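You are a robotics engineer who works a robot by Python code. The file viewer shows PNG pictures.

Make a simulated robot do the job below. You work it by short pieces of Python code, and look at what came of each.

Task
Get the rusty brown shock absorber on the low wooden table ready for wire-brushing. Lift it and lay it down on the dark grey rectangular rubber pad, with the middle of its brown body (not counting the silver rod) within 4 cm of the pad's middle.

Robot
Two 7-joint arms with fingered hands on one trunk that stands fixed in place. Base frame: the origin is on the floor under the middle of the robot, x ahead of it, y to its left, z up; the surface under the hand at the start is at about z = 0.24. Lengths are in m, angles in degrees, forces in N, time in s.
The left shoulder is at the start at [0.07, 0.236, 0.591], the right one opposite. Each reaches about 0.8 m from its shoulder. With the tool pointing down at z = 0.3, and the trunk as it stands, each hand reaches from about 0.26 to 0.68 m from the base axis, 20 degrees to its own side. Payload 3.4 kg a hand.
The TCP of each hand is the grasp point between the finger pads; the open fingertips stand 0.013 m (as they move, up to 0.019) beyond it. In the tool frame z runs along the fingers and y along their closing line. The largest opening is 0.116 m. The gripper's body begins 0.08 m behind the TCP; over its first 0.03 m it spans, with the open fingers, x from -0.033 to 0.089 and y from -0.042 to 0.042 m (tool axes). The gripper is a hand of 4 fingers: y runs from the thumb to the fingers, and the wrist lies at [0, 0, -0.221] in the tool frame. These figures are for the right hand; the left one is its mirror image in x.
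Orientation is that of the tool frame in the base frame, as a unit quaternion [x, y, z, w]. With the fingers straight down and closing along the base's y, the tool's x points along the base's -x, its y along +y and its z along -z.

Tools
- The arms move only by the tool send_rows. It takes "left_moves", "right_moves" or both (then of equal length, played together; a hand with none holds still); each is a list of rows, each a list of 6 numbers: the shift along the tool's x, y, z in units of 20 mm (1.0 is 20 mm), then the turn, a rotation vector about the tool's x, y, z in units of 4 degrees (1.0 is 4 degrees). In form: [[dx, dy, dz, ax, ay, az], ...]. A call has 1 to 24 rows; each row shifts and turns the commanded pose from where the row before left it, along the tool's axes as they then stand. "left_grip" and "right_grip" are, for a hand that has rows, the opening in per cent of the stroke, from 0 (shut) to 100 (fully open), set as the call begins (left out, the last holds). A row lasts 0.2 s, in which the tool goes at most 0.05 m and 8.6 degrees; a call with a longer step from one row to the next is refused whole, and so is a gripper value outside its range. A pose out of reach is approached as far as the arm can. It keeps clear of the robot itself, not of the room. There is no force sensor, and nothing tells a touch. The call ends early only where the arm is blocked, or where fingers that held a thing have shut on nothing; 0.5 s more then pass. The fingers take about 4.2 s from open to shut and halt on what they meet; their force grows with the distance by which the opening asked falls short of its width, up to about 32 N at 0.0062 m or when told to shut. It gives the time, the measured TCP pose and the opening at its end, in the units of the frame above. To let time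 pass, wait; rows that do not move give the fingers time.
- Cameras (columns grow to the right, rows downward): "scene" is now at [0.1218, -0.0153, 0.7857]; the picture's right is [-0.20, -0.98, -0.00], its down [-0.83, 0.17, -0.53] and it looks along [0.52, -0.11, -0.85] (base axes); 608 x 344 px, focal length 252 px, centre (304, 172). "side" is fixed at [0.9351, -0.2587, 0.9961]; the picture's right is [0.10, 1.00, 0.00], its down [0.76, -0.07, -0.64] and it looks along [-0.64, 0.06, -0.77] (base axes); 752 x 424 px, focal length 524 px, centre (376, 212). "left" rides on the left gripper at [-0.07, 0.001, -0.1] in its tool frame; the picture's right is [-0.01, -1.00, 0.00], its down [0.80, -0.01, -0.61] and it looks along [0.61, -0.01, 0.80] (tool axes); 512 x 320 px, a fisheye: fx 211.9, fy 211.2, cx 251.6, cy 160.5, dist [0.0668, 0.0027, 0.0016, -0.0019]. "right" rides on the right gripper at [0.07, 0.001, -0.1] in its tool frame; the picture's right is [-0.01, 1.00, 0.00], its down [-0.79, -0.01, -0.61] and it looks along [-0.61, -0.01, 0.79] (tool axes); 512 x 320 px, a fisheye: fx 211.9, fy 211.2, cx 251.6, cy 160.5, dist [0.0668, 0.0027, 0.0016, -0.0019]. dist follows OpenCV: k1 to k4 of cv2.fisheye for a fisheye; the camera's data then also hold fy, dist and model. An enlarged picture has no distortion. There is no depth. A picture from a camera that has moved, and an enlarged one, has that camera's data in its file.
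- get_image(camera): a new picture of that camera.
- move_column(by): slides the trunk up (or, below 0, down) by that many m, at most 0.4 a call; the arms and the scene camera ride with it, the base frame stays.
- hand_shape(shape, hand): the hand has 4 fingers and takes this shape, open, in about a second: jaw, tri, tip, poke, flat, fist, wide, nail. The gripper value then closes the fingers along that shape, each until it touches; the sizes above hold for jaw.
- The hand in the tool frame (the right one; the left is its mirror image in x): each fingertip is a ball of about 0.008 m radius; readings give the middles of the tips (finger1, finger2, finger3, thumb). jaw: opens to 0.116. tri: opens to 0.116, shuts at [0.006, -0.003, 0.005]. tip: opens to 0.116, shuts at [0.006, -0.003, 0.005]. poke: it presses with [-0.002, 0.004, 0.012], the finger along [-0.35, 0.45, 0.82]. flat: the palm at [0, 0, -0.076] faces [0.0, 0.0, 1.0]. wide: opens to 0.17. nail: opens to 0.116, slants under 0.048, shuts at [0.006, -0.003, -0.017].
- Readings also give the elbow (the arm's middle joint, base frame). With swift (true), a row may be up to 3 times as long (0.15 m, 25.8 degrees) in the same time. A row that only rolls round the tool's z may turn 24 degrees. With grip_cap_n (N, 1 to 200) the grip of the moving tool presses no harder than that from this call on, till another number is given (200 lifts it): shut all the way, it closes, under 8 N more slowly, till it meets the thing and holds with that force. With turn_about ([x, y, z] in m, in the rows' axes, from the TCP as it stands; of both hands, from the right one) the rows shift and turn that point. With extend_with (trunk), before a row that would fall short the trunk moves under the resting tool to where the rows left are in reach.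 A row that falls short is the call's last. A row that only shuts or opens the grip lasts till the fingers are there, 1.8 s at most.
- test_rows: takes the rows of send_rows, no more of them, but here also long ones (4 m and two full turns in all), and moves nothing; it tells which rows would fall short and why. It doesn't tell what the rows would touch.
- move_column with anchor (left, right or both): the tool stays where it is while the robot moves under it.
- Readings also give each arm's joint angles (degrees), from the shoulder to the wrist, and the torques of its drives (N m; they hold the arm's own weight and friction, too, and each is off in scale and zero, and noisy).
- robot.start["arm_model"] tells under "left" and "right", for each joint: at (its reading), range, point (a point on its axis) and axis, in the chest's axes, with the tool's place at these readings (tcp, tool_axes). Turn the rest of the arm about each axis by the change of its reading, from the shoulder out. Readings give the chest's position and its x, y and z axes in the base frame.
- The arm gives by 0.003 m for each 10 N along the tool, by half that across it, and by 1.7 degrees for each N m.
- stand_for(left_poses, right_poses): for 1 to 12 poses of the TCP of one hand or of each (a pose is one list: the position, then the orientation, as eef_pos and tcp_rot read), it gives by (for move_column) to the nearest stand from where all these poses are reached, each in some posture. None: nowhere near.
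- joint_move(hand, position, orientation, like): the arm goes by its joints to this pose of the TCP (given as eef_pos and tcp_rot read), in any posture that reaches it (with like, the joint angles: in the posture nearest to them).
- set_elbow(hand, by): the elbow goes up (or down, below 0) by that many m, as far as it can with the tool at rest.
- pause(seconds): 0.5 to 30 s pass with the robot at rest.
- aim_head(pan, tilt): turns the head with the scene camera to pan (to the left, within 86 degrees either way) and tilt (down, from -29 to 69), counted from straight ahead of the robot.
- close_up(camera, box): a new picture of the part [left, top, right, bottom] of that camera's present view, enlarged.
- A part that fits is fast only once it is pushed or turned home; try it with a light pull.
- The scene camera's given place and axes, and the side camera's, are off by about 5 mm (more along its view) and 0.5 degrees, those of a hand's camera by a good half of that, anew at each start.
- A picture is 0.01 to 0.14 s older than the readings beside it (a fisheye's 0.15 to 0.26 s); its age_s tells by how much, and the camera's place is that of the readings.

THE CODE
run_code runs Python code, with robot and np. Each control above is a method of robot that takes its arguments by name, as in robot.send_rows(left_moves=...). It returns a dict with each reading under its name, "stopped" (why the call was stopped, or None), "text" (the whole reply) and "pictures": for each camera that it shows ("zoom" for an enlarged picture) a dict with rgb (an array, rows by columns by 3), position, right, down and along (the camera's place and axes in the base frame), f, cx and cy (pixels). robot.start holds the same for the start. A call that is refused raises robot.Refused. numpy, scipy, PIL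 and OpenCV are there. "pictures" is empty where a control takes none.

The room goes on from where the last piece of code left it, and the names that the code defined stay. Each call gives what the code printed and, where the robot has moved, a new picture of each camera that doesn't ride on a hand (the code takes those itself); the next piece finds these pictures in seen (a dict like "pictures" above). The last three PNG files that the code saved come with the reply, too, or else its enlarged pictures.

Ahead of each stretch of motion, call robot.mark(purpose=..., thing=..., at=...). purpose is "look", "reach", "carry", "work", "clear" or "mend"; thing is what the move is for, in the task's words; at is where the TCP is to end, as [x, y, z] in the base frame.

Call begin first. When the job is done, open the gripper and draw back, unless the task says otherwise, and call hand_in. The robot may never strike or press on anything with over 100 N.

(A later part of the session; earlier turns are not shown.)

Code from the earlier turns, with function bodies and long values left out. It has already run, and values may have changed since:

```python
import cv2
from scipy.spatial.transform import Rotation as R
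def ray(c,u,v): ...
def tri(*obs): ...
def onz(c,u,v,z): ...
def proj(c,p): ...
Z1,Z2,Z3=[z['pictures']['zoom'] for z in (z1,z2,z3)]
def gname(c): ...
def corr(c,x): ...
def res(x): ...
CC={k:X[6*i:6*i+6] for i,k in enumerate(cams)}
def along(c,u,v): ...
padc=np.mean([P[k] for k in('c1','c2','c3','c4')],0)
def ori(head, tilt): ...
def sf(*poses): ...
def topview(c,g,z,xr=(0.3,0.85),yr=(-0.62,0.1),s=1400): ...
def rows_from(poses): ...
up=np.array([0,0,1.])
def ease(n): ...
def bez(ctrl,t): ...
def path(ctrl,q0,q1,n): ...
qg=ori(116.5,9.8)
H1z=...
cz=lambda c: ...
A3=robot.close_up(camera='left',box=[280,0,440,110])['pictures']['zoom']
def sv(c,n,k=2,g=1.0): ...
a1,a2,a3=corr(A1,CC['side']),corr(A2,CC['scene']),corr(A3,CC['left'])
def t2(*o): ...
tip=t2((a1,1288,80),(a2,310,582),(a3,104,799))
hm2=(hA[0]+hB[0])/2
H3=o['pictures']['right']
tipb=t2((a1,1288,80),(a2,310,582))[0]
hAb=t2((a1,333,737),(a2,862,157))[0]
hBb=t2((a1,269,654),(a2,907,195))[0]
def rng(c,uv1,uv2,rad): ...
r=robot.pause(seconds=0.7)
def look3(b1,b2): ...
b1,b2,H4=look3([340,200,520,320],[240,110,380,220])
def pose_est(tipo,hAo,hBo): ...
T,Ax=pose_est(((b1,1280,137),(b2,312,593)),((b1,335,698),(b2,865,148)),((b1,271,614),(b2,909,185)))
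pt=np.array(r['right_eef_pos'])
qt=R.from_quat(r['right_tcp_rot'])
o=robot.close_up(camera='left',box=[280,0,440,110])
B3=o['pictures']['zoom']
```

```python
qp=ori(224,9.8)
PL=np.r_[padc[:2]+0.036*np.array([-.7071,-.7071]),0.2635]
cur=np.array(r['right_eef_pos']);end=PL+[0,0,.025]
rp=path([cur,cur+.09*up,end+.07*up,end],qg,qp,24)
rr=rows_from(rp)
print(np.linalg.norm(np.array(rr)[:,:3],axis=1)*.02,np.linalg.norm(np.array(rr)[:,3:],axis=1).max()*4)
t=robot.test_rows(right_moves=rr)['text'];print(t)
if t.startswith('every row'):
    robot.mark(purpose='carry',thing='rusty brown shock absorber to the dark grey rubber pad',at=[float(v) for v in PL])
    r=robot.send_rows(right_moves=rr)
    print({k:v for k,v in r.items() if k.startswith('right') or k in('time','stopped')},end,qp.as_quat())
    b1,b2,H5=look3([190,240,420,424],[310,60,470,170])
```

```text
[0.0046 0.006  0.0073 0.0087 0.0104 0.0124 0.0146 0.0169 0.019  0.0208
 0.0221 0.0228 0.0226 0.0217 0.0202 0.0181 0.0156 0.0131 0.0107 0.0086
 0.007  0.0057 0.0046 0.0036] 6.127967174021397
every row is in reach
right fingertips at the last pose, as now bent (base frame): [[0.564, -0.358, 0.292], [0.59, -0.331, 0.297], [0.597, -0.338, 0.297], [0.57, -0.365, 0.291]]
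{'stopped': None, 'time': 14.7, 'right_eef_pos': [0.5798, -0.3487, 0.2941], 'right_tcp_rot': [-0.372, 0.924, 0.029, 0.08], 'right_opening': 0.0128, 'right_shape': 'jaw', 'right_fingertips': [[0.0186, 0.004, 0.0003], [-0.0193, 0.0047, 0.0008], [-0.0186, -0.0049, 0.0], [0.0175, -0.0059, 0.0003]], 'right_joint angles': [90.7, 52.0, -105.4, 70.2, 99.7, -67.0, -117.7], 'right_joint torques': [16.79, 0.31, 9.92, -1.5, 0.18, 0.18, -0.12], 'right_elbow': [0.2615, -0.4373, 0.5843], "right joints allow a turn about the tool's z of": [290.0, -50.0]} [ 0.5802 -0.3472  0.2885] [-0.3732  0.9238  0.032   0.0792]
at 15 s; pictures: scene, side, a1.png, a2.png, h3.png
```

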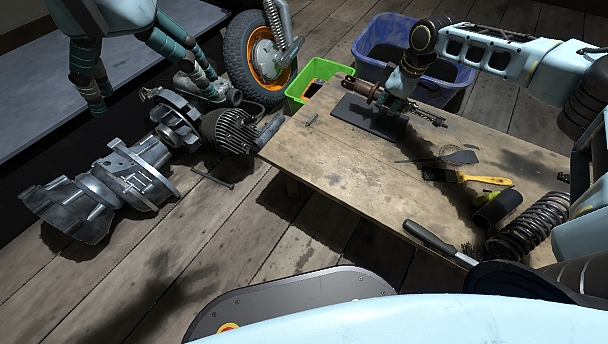

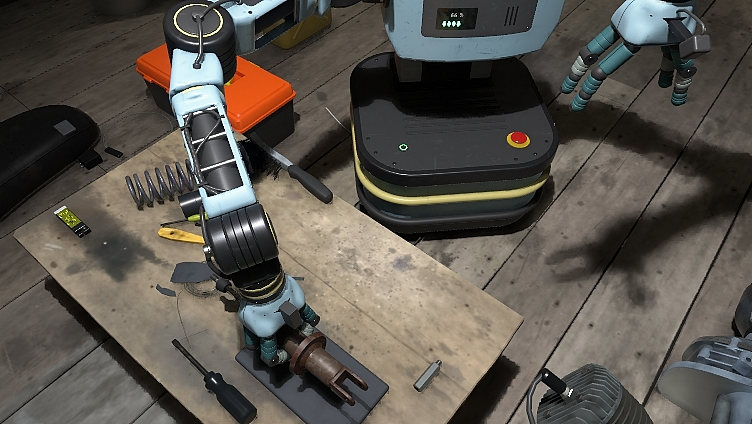

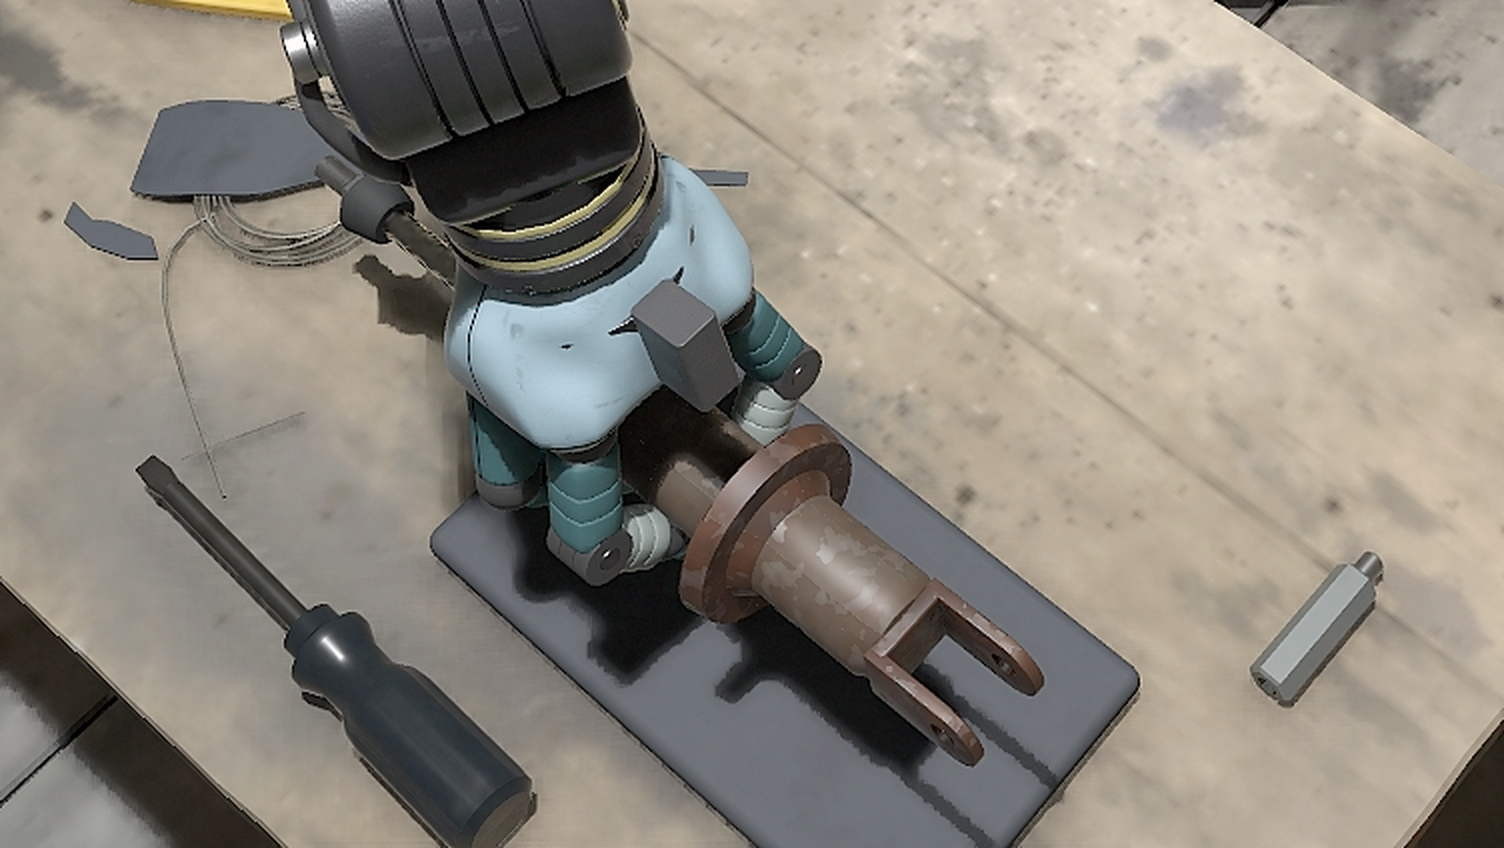

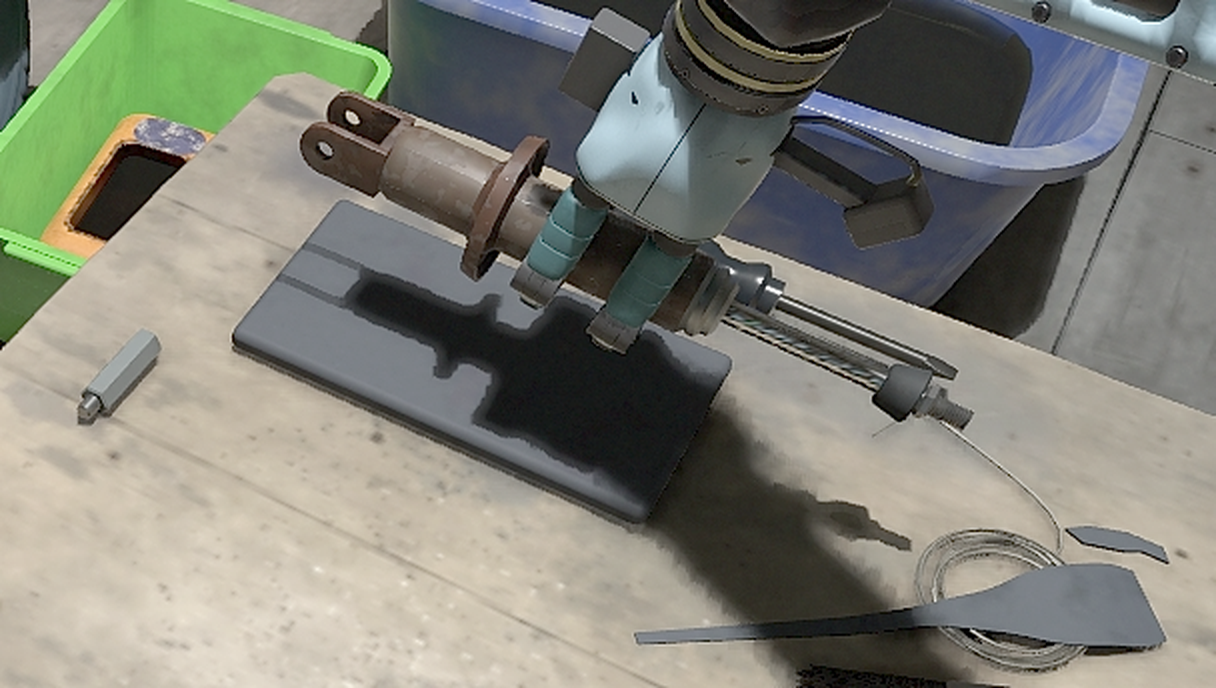

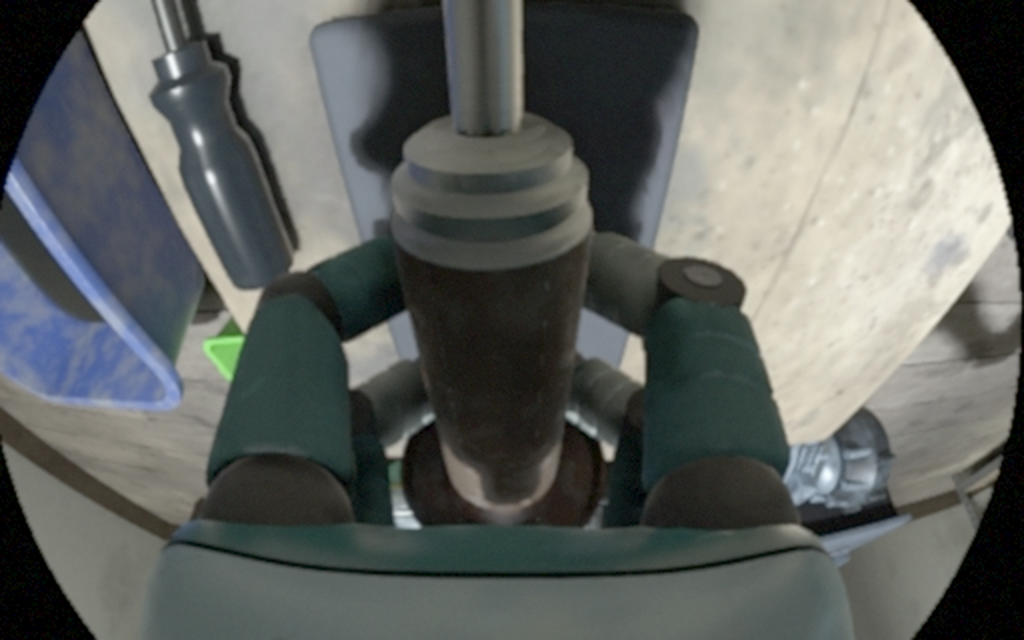

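```python
T,Ax=pose_est(((b1,324,163),(b2,970,418)),((b1,940,734),(b2,352,118)),((b1,1004,664),(b2,325,150)))
print(padc,T+.2*Ax)
print(t2((H5,308,26),(b1,427,541),(b2,735,357)),t2((H5,701,13),(b2,640,520)))
print(tri((H5,701/2,13/2),(cz(Z3),245,51)))
for z in(.240,.245,.250):
    a,b=onz(H5,308/2,26/2,z),onz(H5,701/2,13/2,z);print(z,a,b,np.linalg.norm(a-b))
print(r['chest position'])
```

```text
(array([ 0.4664, -0.4645,  0.3117]), [0.0007, 0.0007]) (array([ 0.6815, -0.2699,  0.3252]), [0.0013, 0.0013]) (array([ 0.6632, -0.2511,  0.3251]), [0.001, 0.001])
len 0.2902306472054318
slope 2.659038742592292 head 44.729447018417744
0 [ 0.4664 -0.4645  0.3117] [ 0.1567 -0.0051 -0.0448]
0.026 [ 0.4848 -0.4462  0.3129] [ 0.1309 -0.0047 -0.0416]
0.102 [ 0.5388 -0.3928  0.3164] [ 0.0555 -0.0035 -0.0322]
0.117 [ 0.5494 -0.3823  0.3171] [ 0.0406 -0.0033 -0.0303]
0.144 [ 0.5686 -0.3633  0.3184] [ 0.0138 -0.0029 -0.027 ]
0.182 [ 0.5955 -0.3366  0.3201] [-0.0239 -0.0023 -0.0223]
0.207 [ 0.6133 -0.319   0.3213] [-0.0487 -0.0019 -0.0192]
0.29 [ 0.6722 -0.2607  0.3252] [-0.131  -0.0006 -0.009 ]
[ 0.6057 -0.3218  0.245 ] [ 0.6083 -0.3239  0.321 ]
(array([ 0.5711, -0.4376,  0.2443]), [0.0035, 0.0013, 0.0027]) (array([ 0.4873, -0.3546,  0.2463]), [0.0036, 0.0036])
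(array([ 0.4848, -0.3558,  0.238 ]), [0.0024, 0.0024])
0.24 [ 0.5697 -0.4406  0.24  ] [ 0.4832 -0.3549  0.24  ] 0.12180028847758824
0.245 [ 0.5678 -0.4394  0.245 ] [ 0.4844 -0.3567  0.245 ] 0.11746267136656295
0.25 [ 0.5659 -0.4382  0.25  ] [ 0.4856 -0.3586  0.25  ] 0.11312505425553782
[0.0025, -0.0018, 0.5894]
at 15 s; pictures: none, as the robot has not moved
```

```python
cur=np.array(r['right_eef_pos']);tgt=np.r_[cur[:2],0.2635]
r=robot.send_rows(right_moves=rows_from(path([cur,tgt],qp,qp,5)))
print(r['right_eef_pos'],r['stopped'],r['right_joint torques'])
if r['stopped'] is None and abs(r['right_eef_pos'][2]-.2635)<.003:
    robot.mark(purpose='clear',thing='rusty brown shock absorber',at=[float(v) for v in tgt+qp.apply([0,0,-.14])])
    r=robot.send_rows(right_moves=[[0]*6],right_grip=52)
    print({k:v for k,v in r.items() if k.startswith('right') or k in('time','stopped')})
b1,b2,H6=look3([190,240,420,424],[310,60,470,170])
```

```text
[0.5801, -0.348, 0.2644] None [14.41, 0.18, 8.22, -0.84, 0.18, 0.07, -0.06]
{'stopped': None, 'time': 17.6, 'right_eef_pos': [0.5818, -0.3469, 0.2683], 'right_tcp_rot': [-0.374, 0.923, 0.028, 0.08], 'right_opening': 0.064, 'right_shape': 'jaw', 'right_fingertips': [[0.0192, 0.0482, 0.004], [-0.0188, 0.0349, 0.0045], [-0.0191, -0.0347, 0.0042], [0.0185, -0.0414, 0.0052]], 'right_joint angles': [87.7, 50.1, -106.6, 67.6, 100.2, -63.6, -118.9], 'right_joint torques': [8.8, 0.32, 3.69, -0.69, 0.12, -0.06, -0.11], 'right_elbow': [0.2682, -0.4288, 0.5758], "right joints allow a turn about the tool's z of": [300.0, -50.0]}
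at 18 s; pictures: scene, side, a1.png, a2.png, h3.png
```

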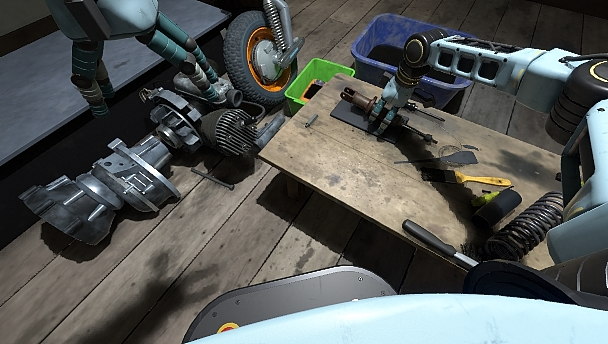

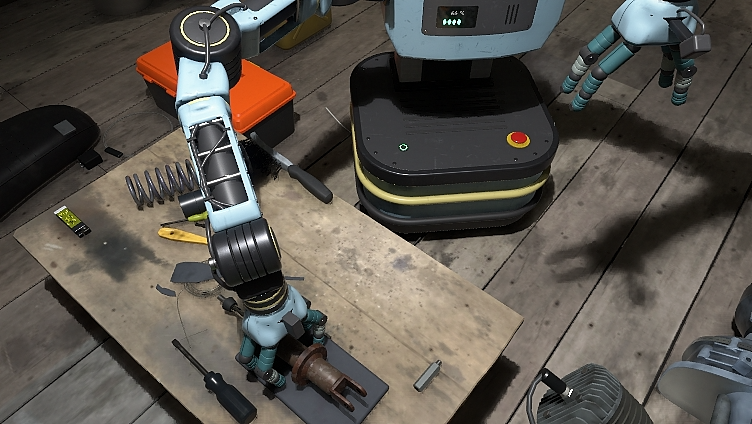

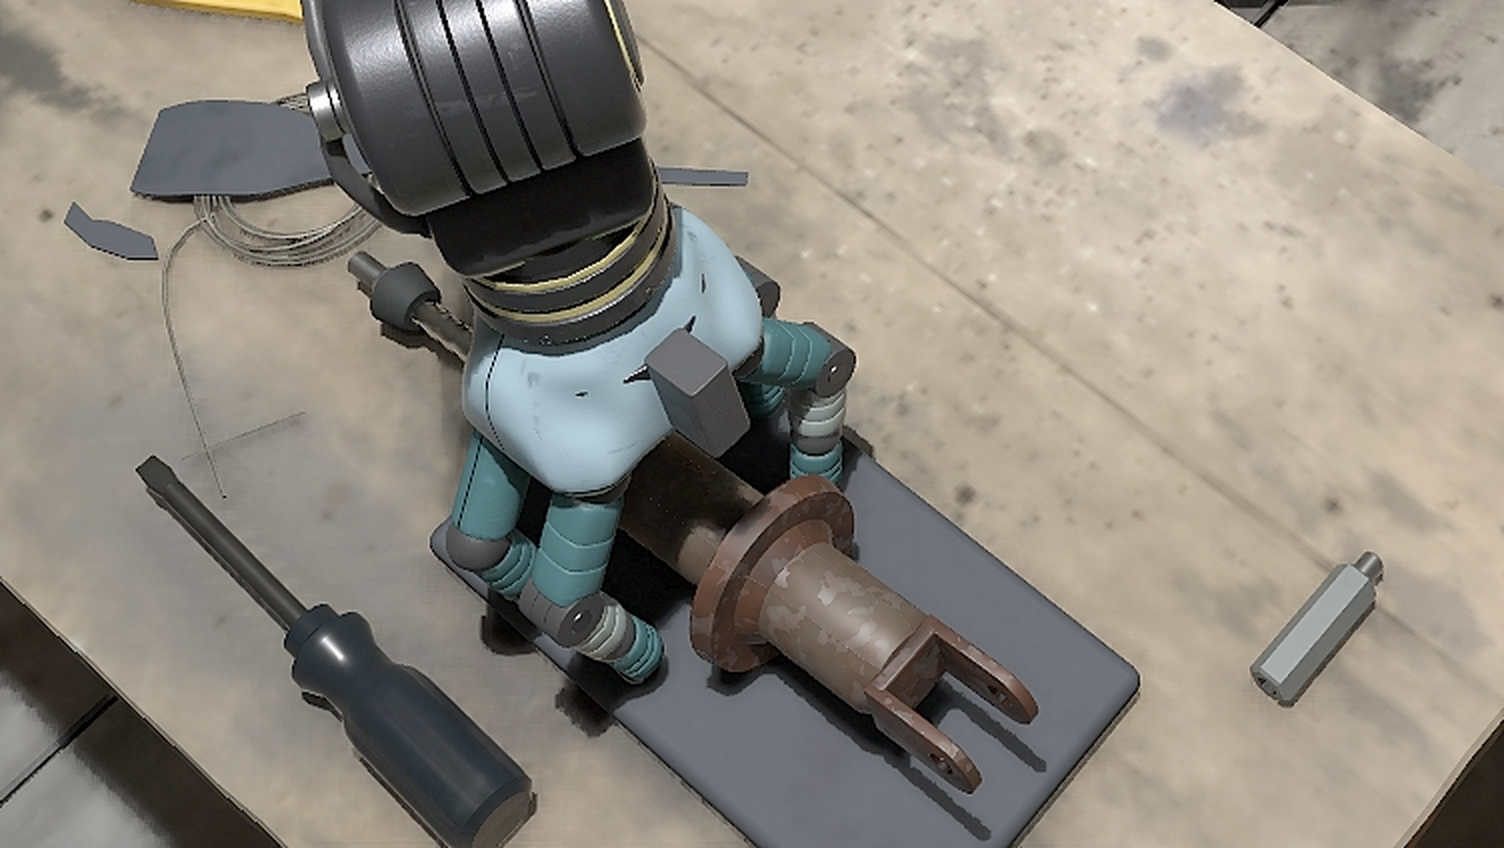

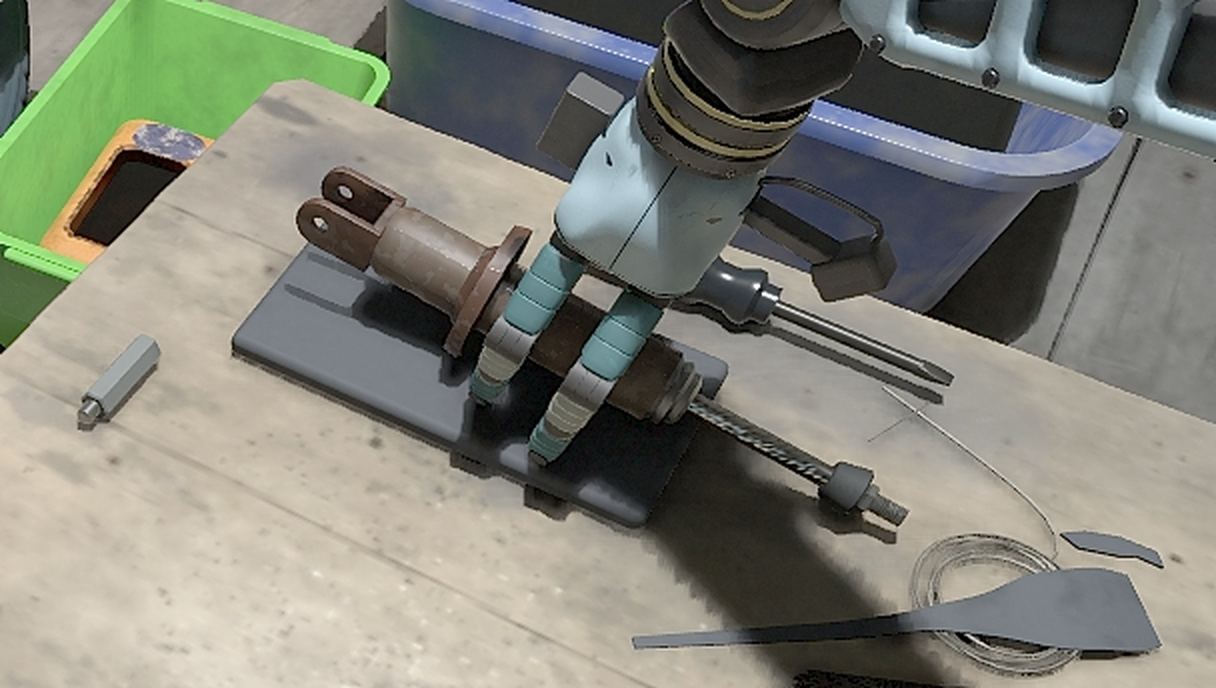

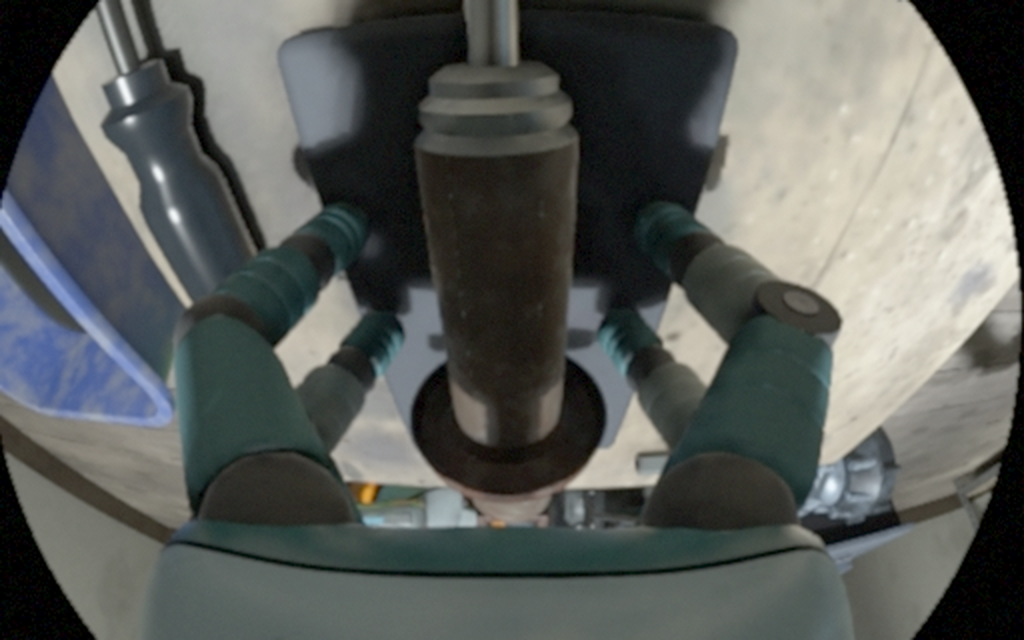

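```python
cur=np.array(r['right_eef_pos']);end=cur+qp.apply([0,0,-.15])
rr=rows_from(path([cur,end],qp,qp,9))
t=robot.test_rows(right_moves=rr)['text'];print(t)
if t.startswith('every row'):
    robot.mark(purpose='clear',thing='rusty brown shock absorber',at=[float(v) for v in end])
    r=robot.send_rows(right_moves=rr,right_grip=100)
    print({k:v for k,v in r.items() if k.startswith('right') or k in('time','stopped')})
b1,b2,H7=look3([190,240,420,424],[310,60,470,170])
```

```text
every row is in reach
right fingertips at the last pose, as now bent (base frame): [[0.515, -0.343, 0.404], [0.551, -0.327, 0.409], [0.6, -0.377, 0.41], [0.577, -0.407, 0.403]]
{'stopped': None, 'time': 19.9, 'right_eef_pos': [0.562, -0.3661, 0.4107], 'right_tcp_rot': [-0.372, 0.924, 0.031, 0.081], 'right_opening': 0.1161, 'right_shape': 'jaw', 'right_fingertips': [[0.0186, 0.0658, 0.0054], [-0.0195, 0.0655, 0.0053], [-0.0192, -0.0656, 0.0054], [0.0184, -0.0667, 0.0051]], 'right_joint angles': [103.9, 58.5, -102.9, 76.9, 101.3, -81.6, -116.5], 'right_joint torques': [11.47, -1.95, 7.3, -1.82, 0.09, -0.08, -0.16], 'right_elbow': [0.2362, -0.4551, 0.6248], "right joints allow a turn about the tool's z of": [290.0, -50.0]}
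at 20 s; pictures: scene, side, a1.png, a2.png, h3.png
```

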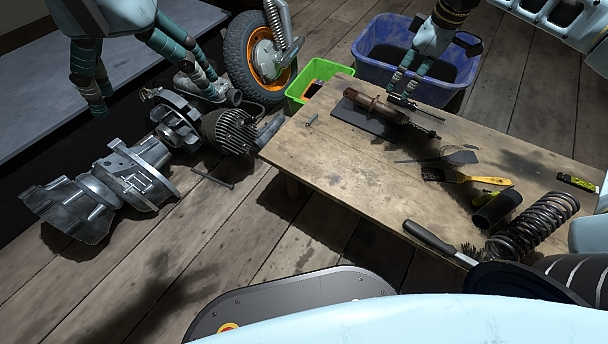

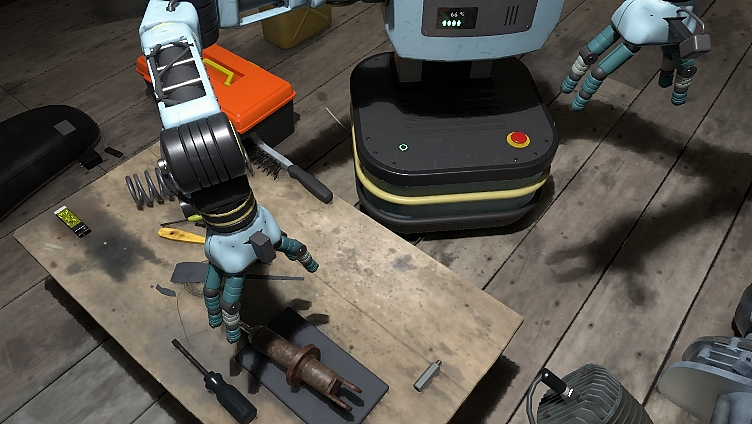

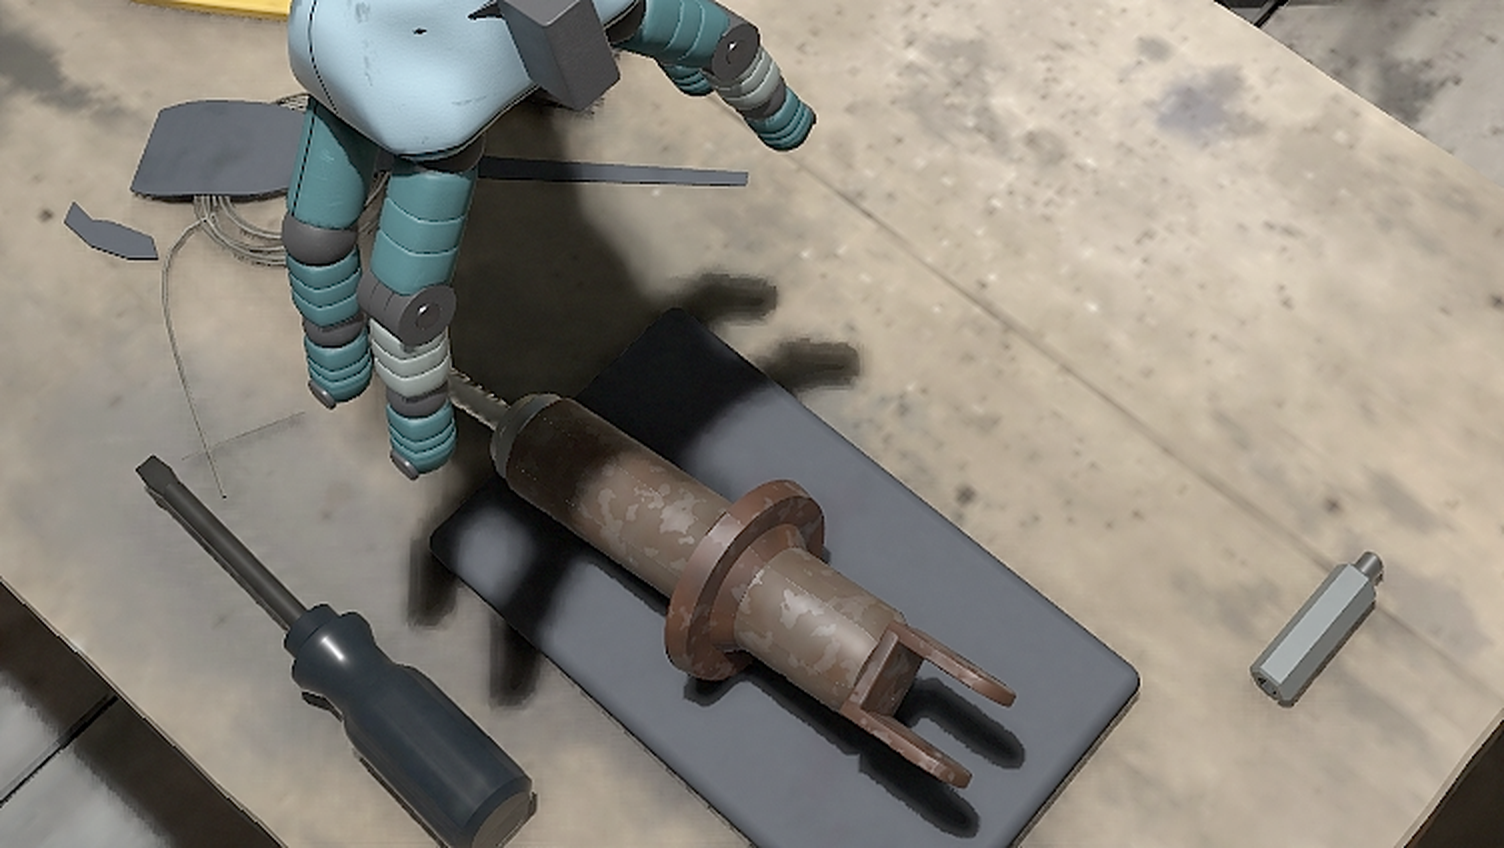

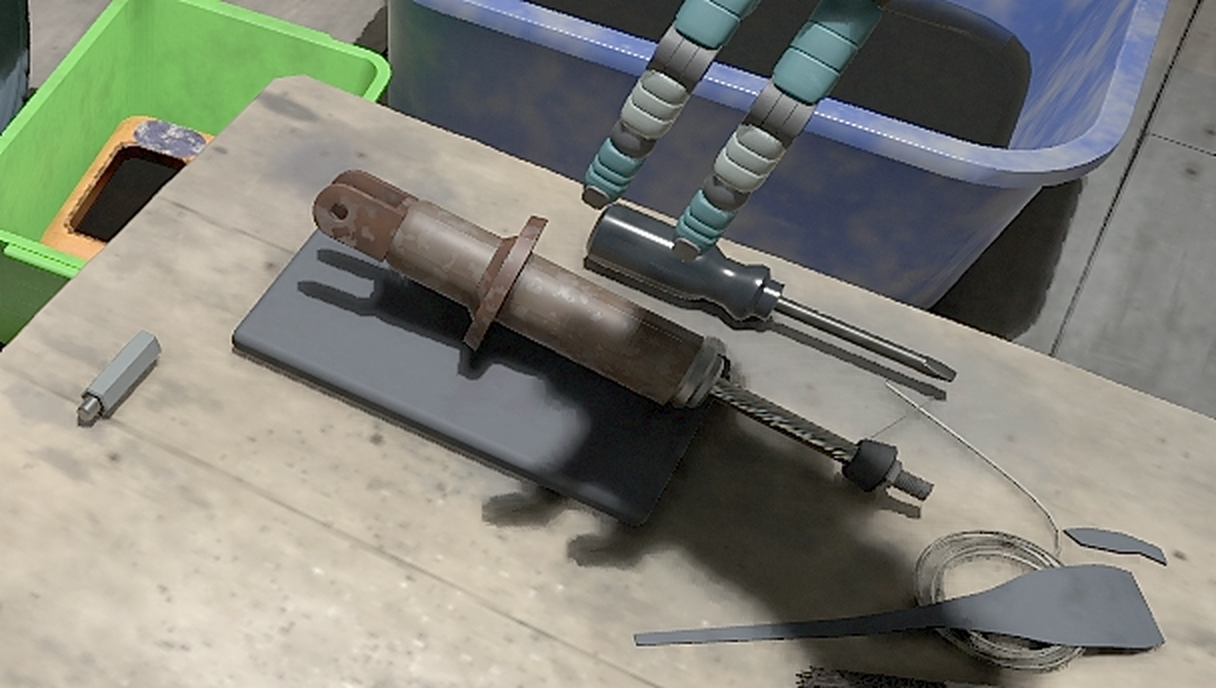

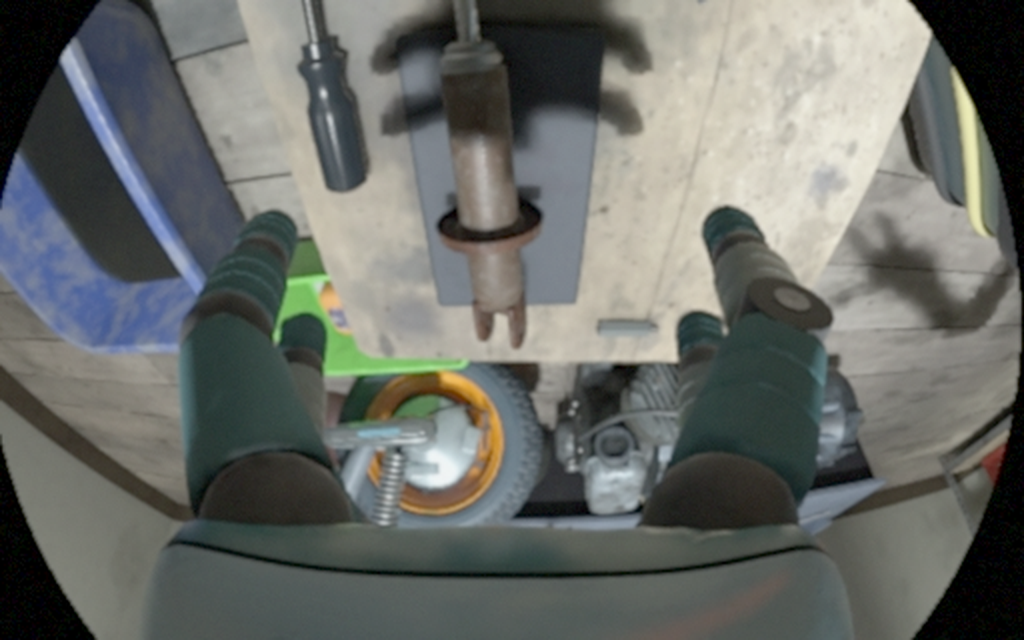

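```python
print('flange',t2((b1,745,580),(b2,508,281),(H7,490,226)))
o1,o2=b1,b2
r=robot.pause(seconds=1.0)
b1,b2,H8=look3([190,240,420,424],[310,60,470,170])
def flow(a,b,roi):
    ga,gb=[cv2.cvtColor(c['rgb'],cv2.COLOR_RGB2GRAY) for c in(a,b)]
    p=np.array(roi,'f4').reshape(-1,1,2)/2
    q,s,e=cv2.calcOpticalFlowPyrLK(ga,gb,p,None,winSize=(21,21));return (q-p).reshape(-1,2)
print(flow(o1,b1,[(1000,695),(955,775),(790,490),(690,660),(660,510),(1370,570)]))
```

```text
flange (array([ 0.6115, -0.3284,  0.2817]), [0.0006, 0.0007, 0.0008])
[[ 0.0056  0.009 ]
 [ 0.0092 -0.0065]
 [ 0.0053  0.0026]
 [-0.0178 -0.0095]
 [ 0.0024 -0.0038]
 [-0.0024 -0.0035]]
at 21 s; pictures: scene, side, a1.png, a2.png, h3.png
```

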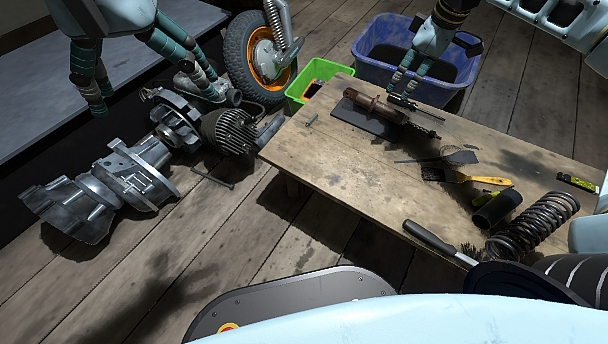

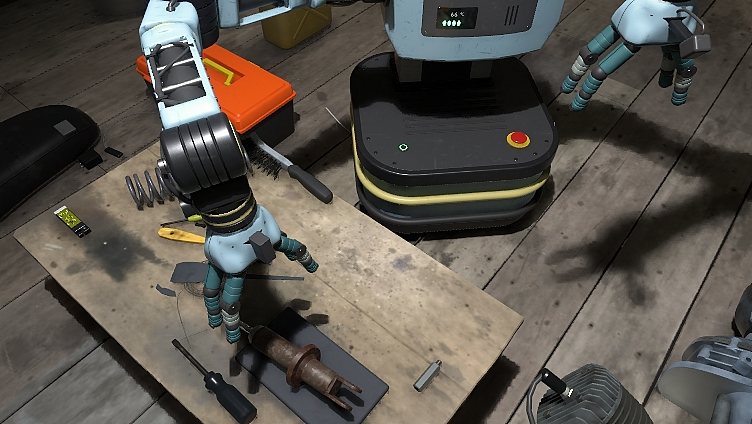

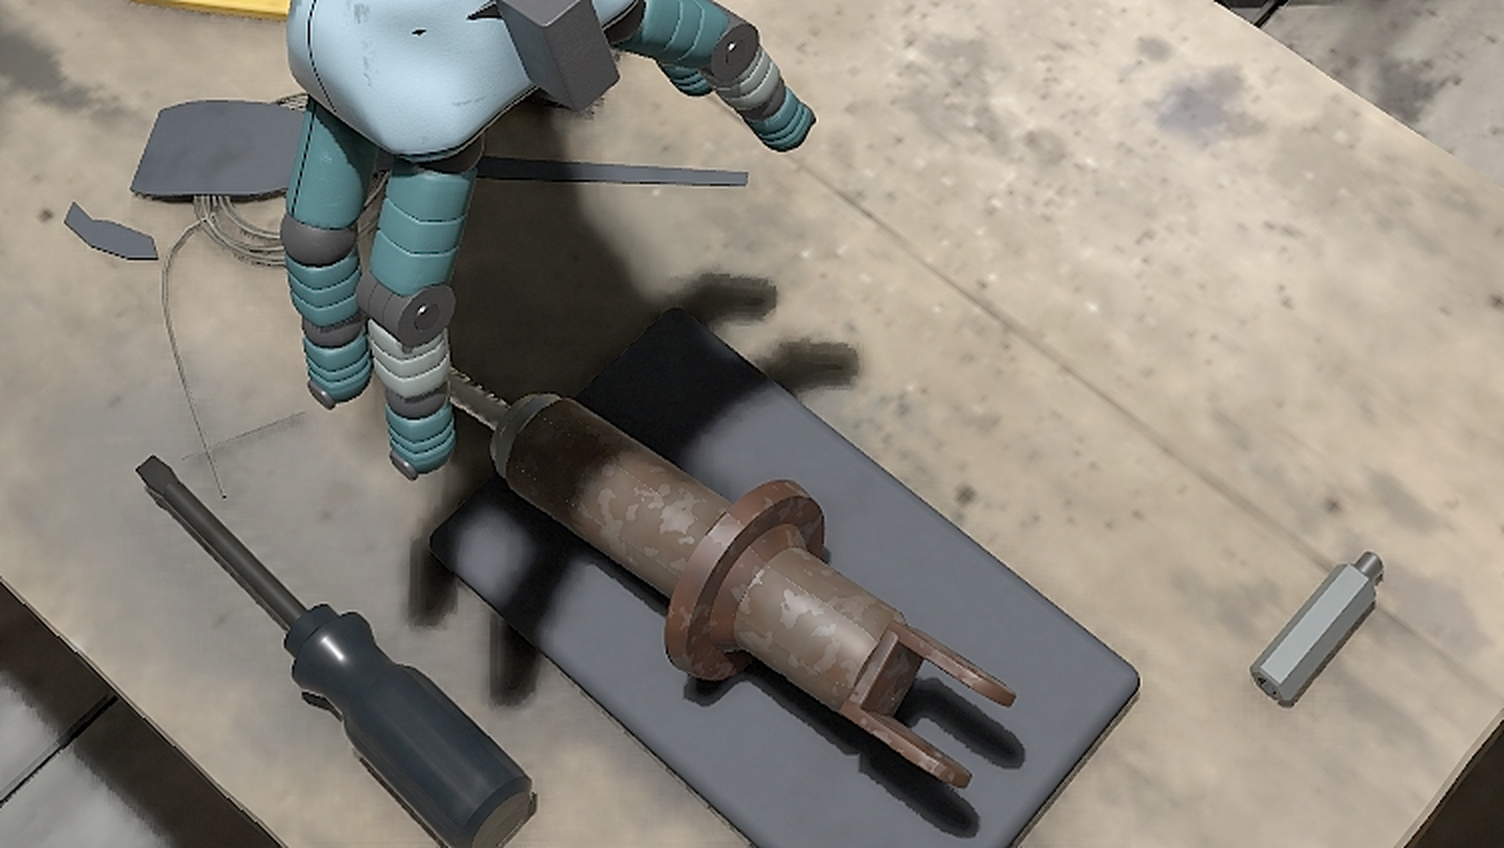

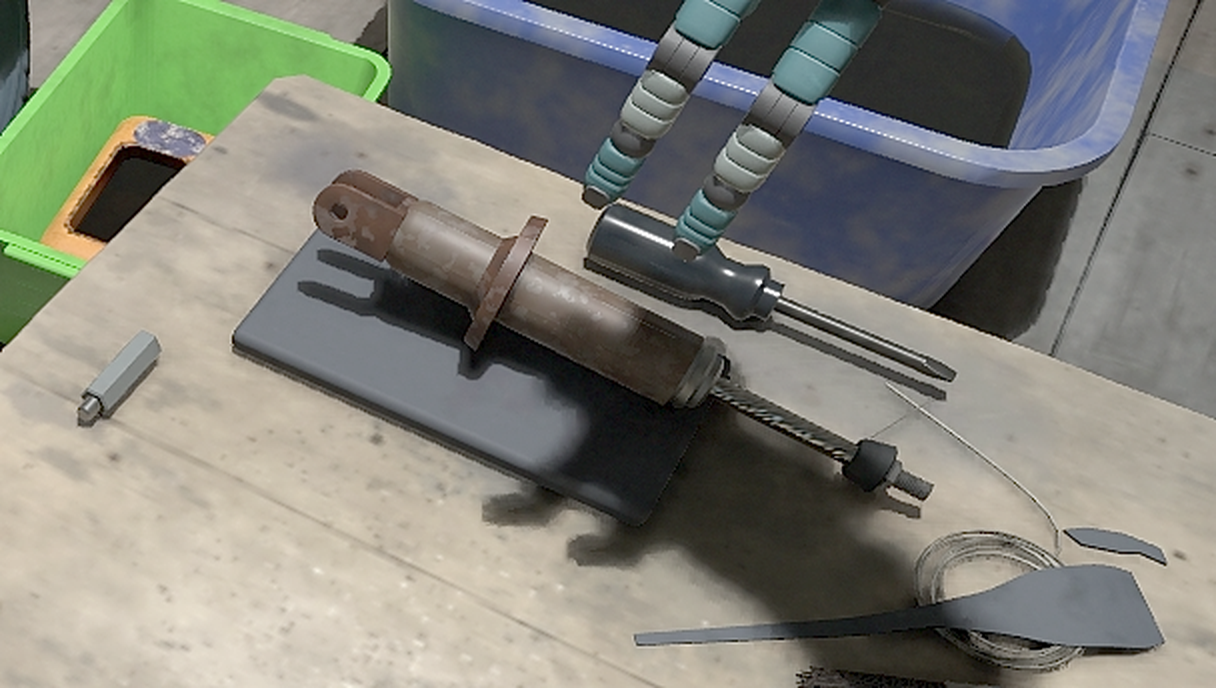

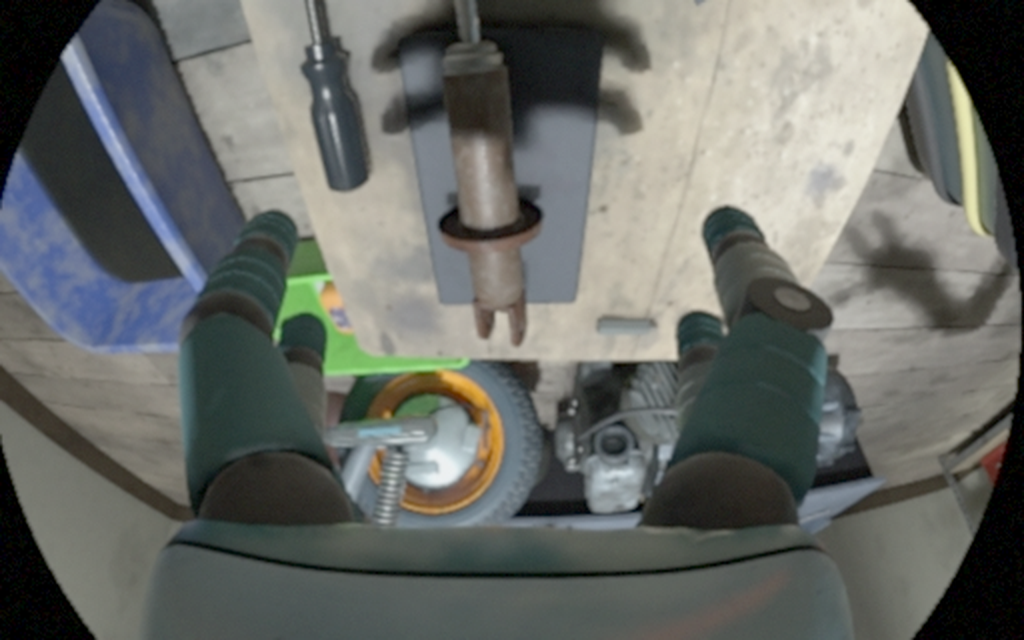

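Request:
hand_in()

```text
Handed in.
```

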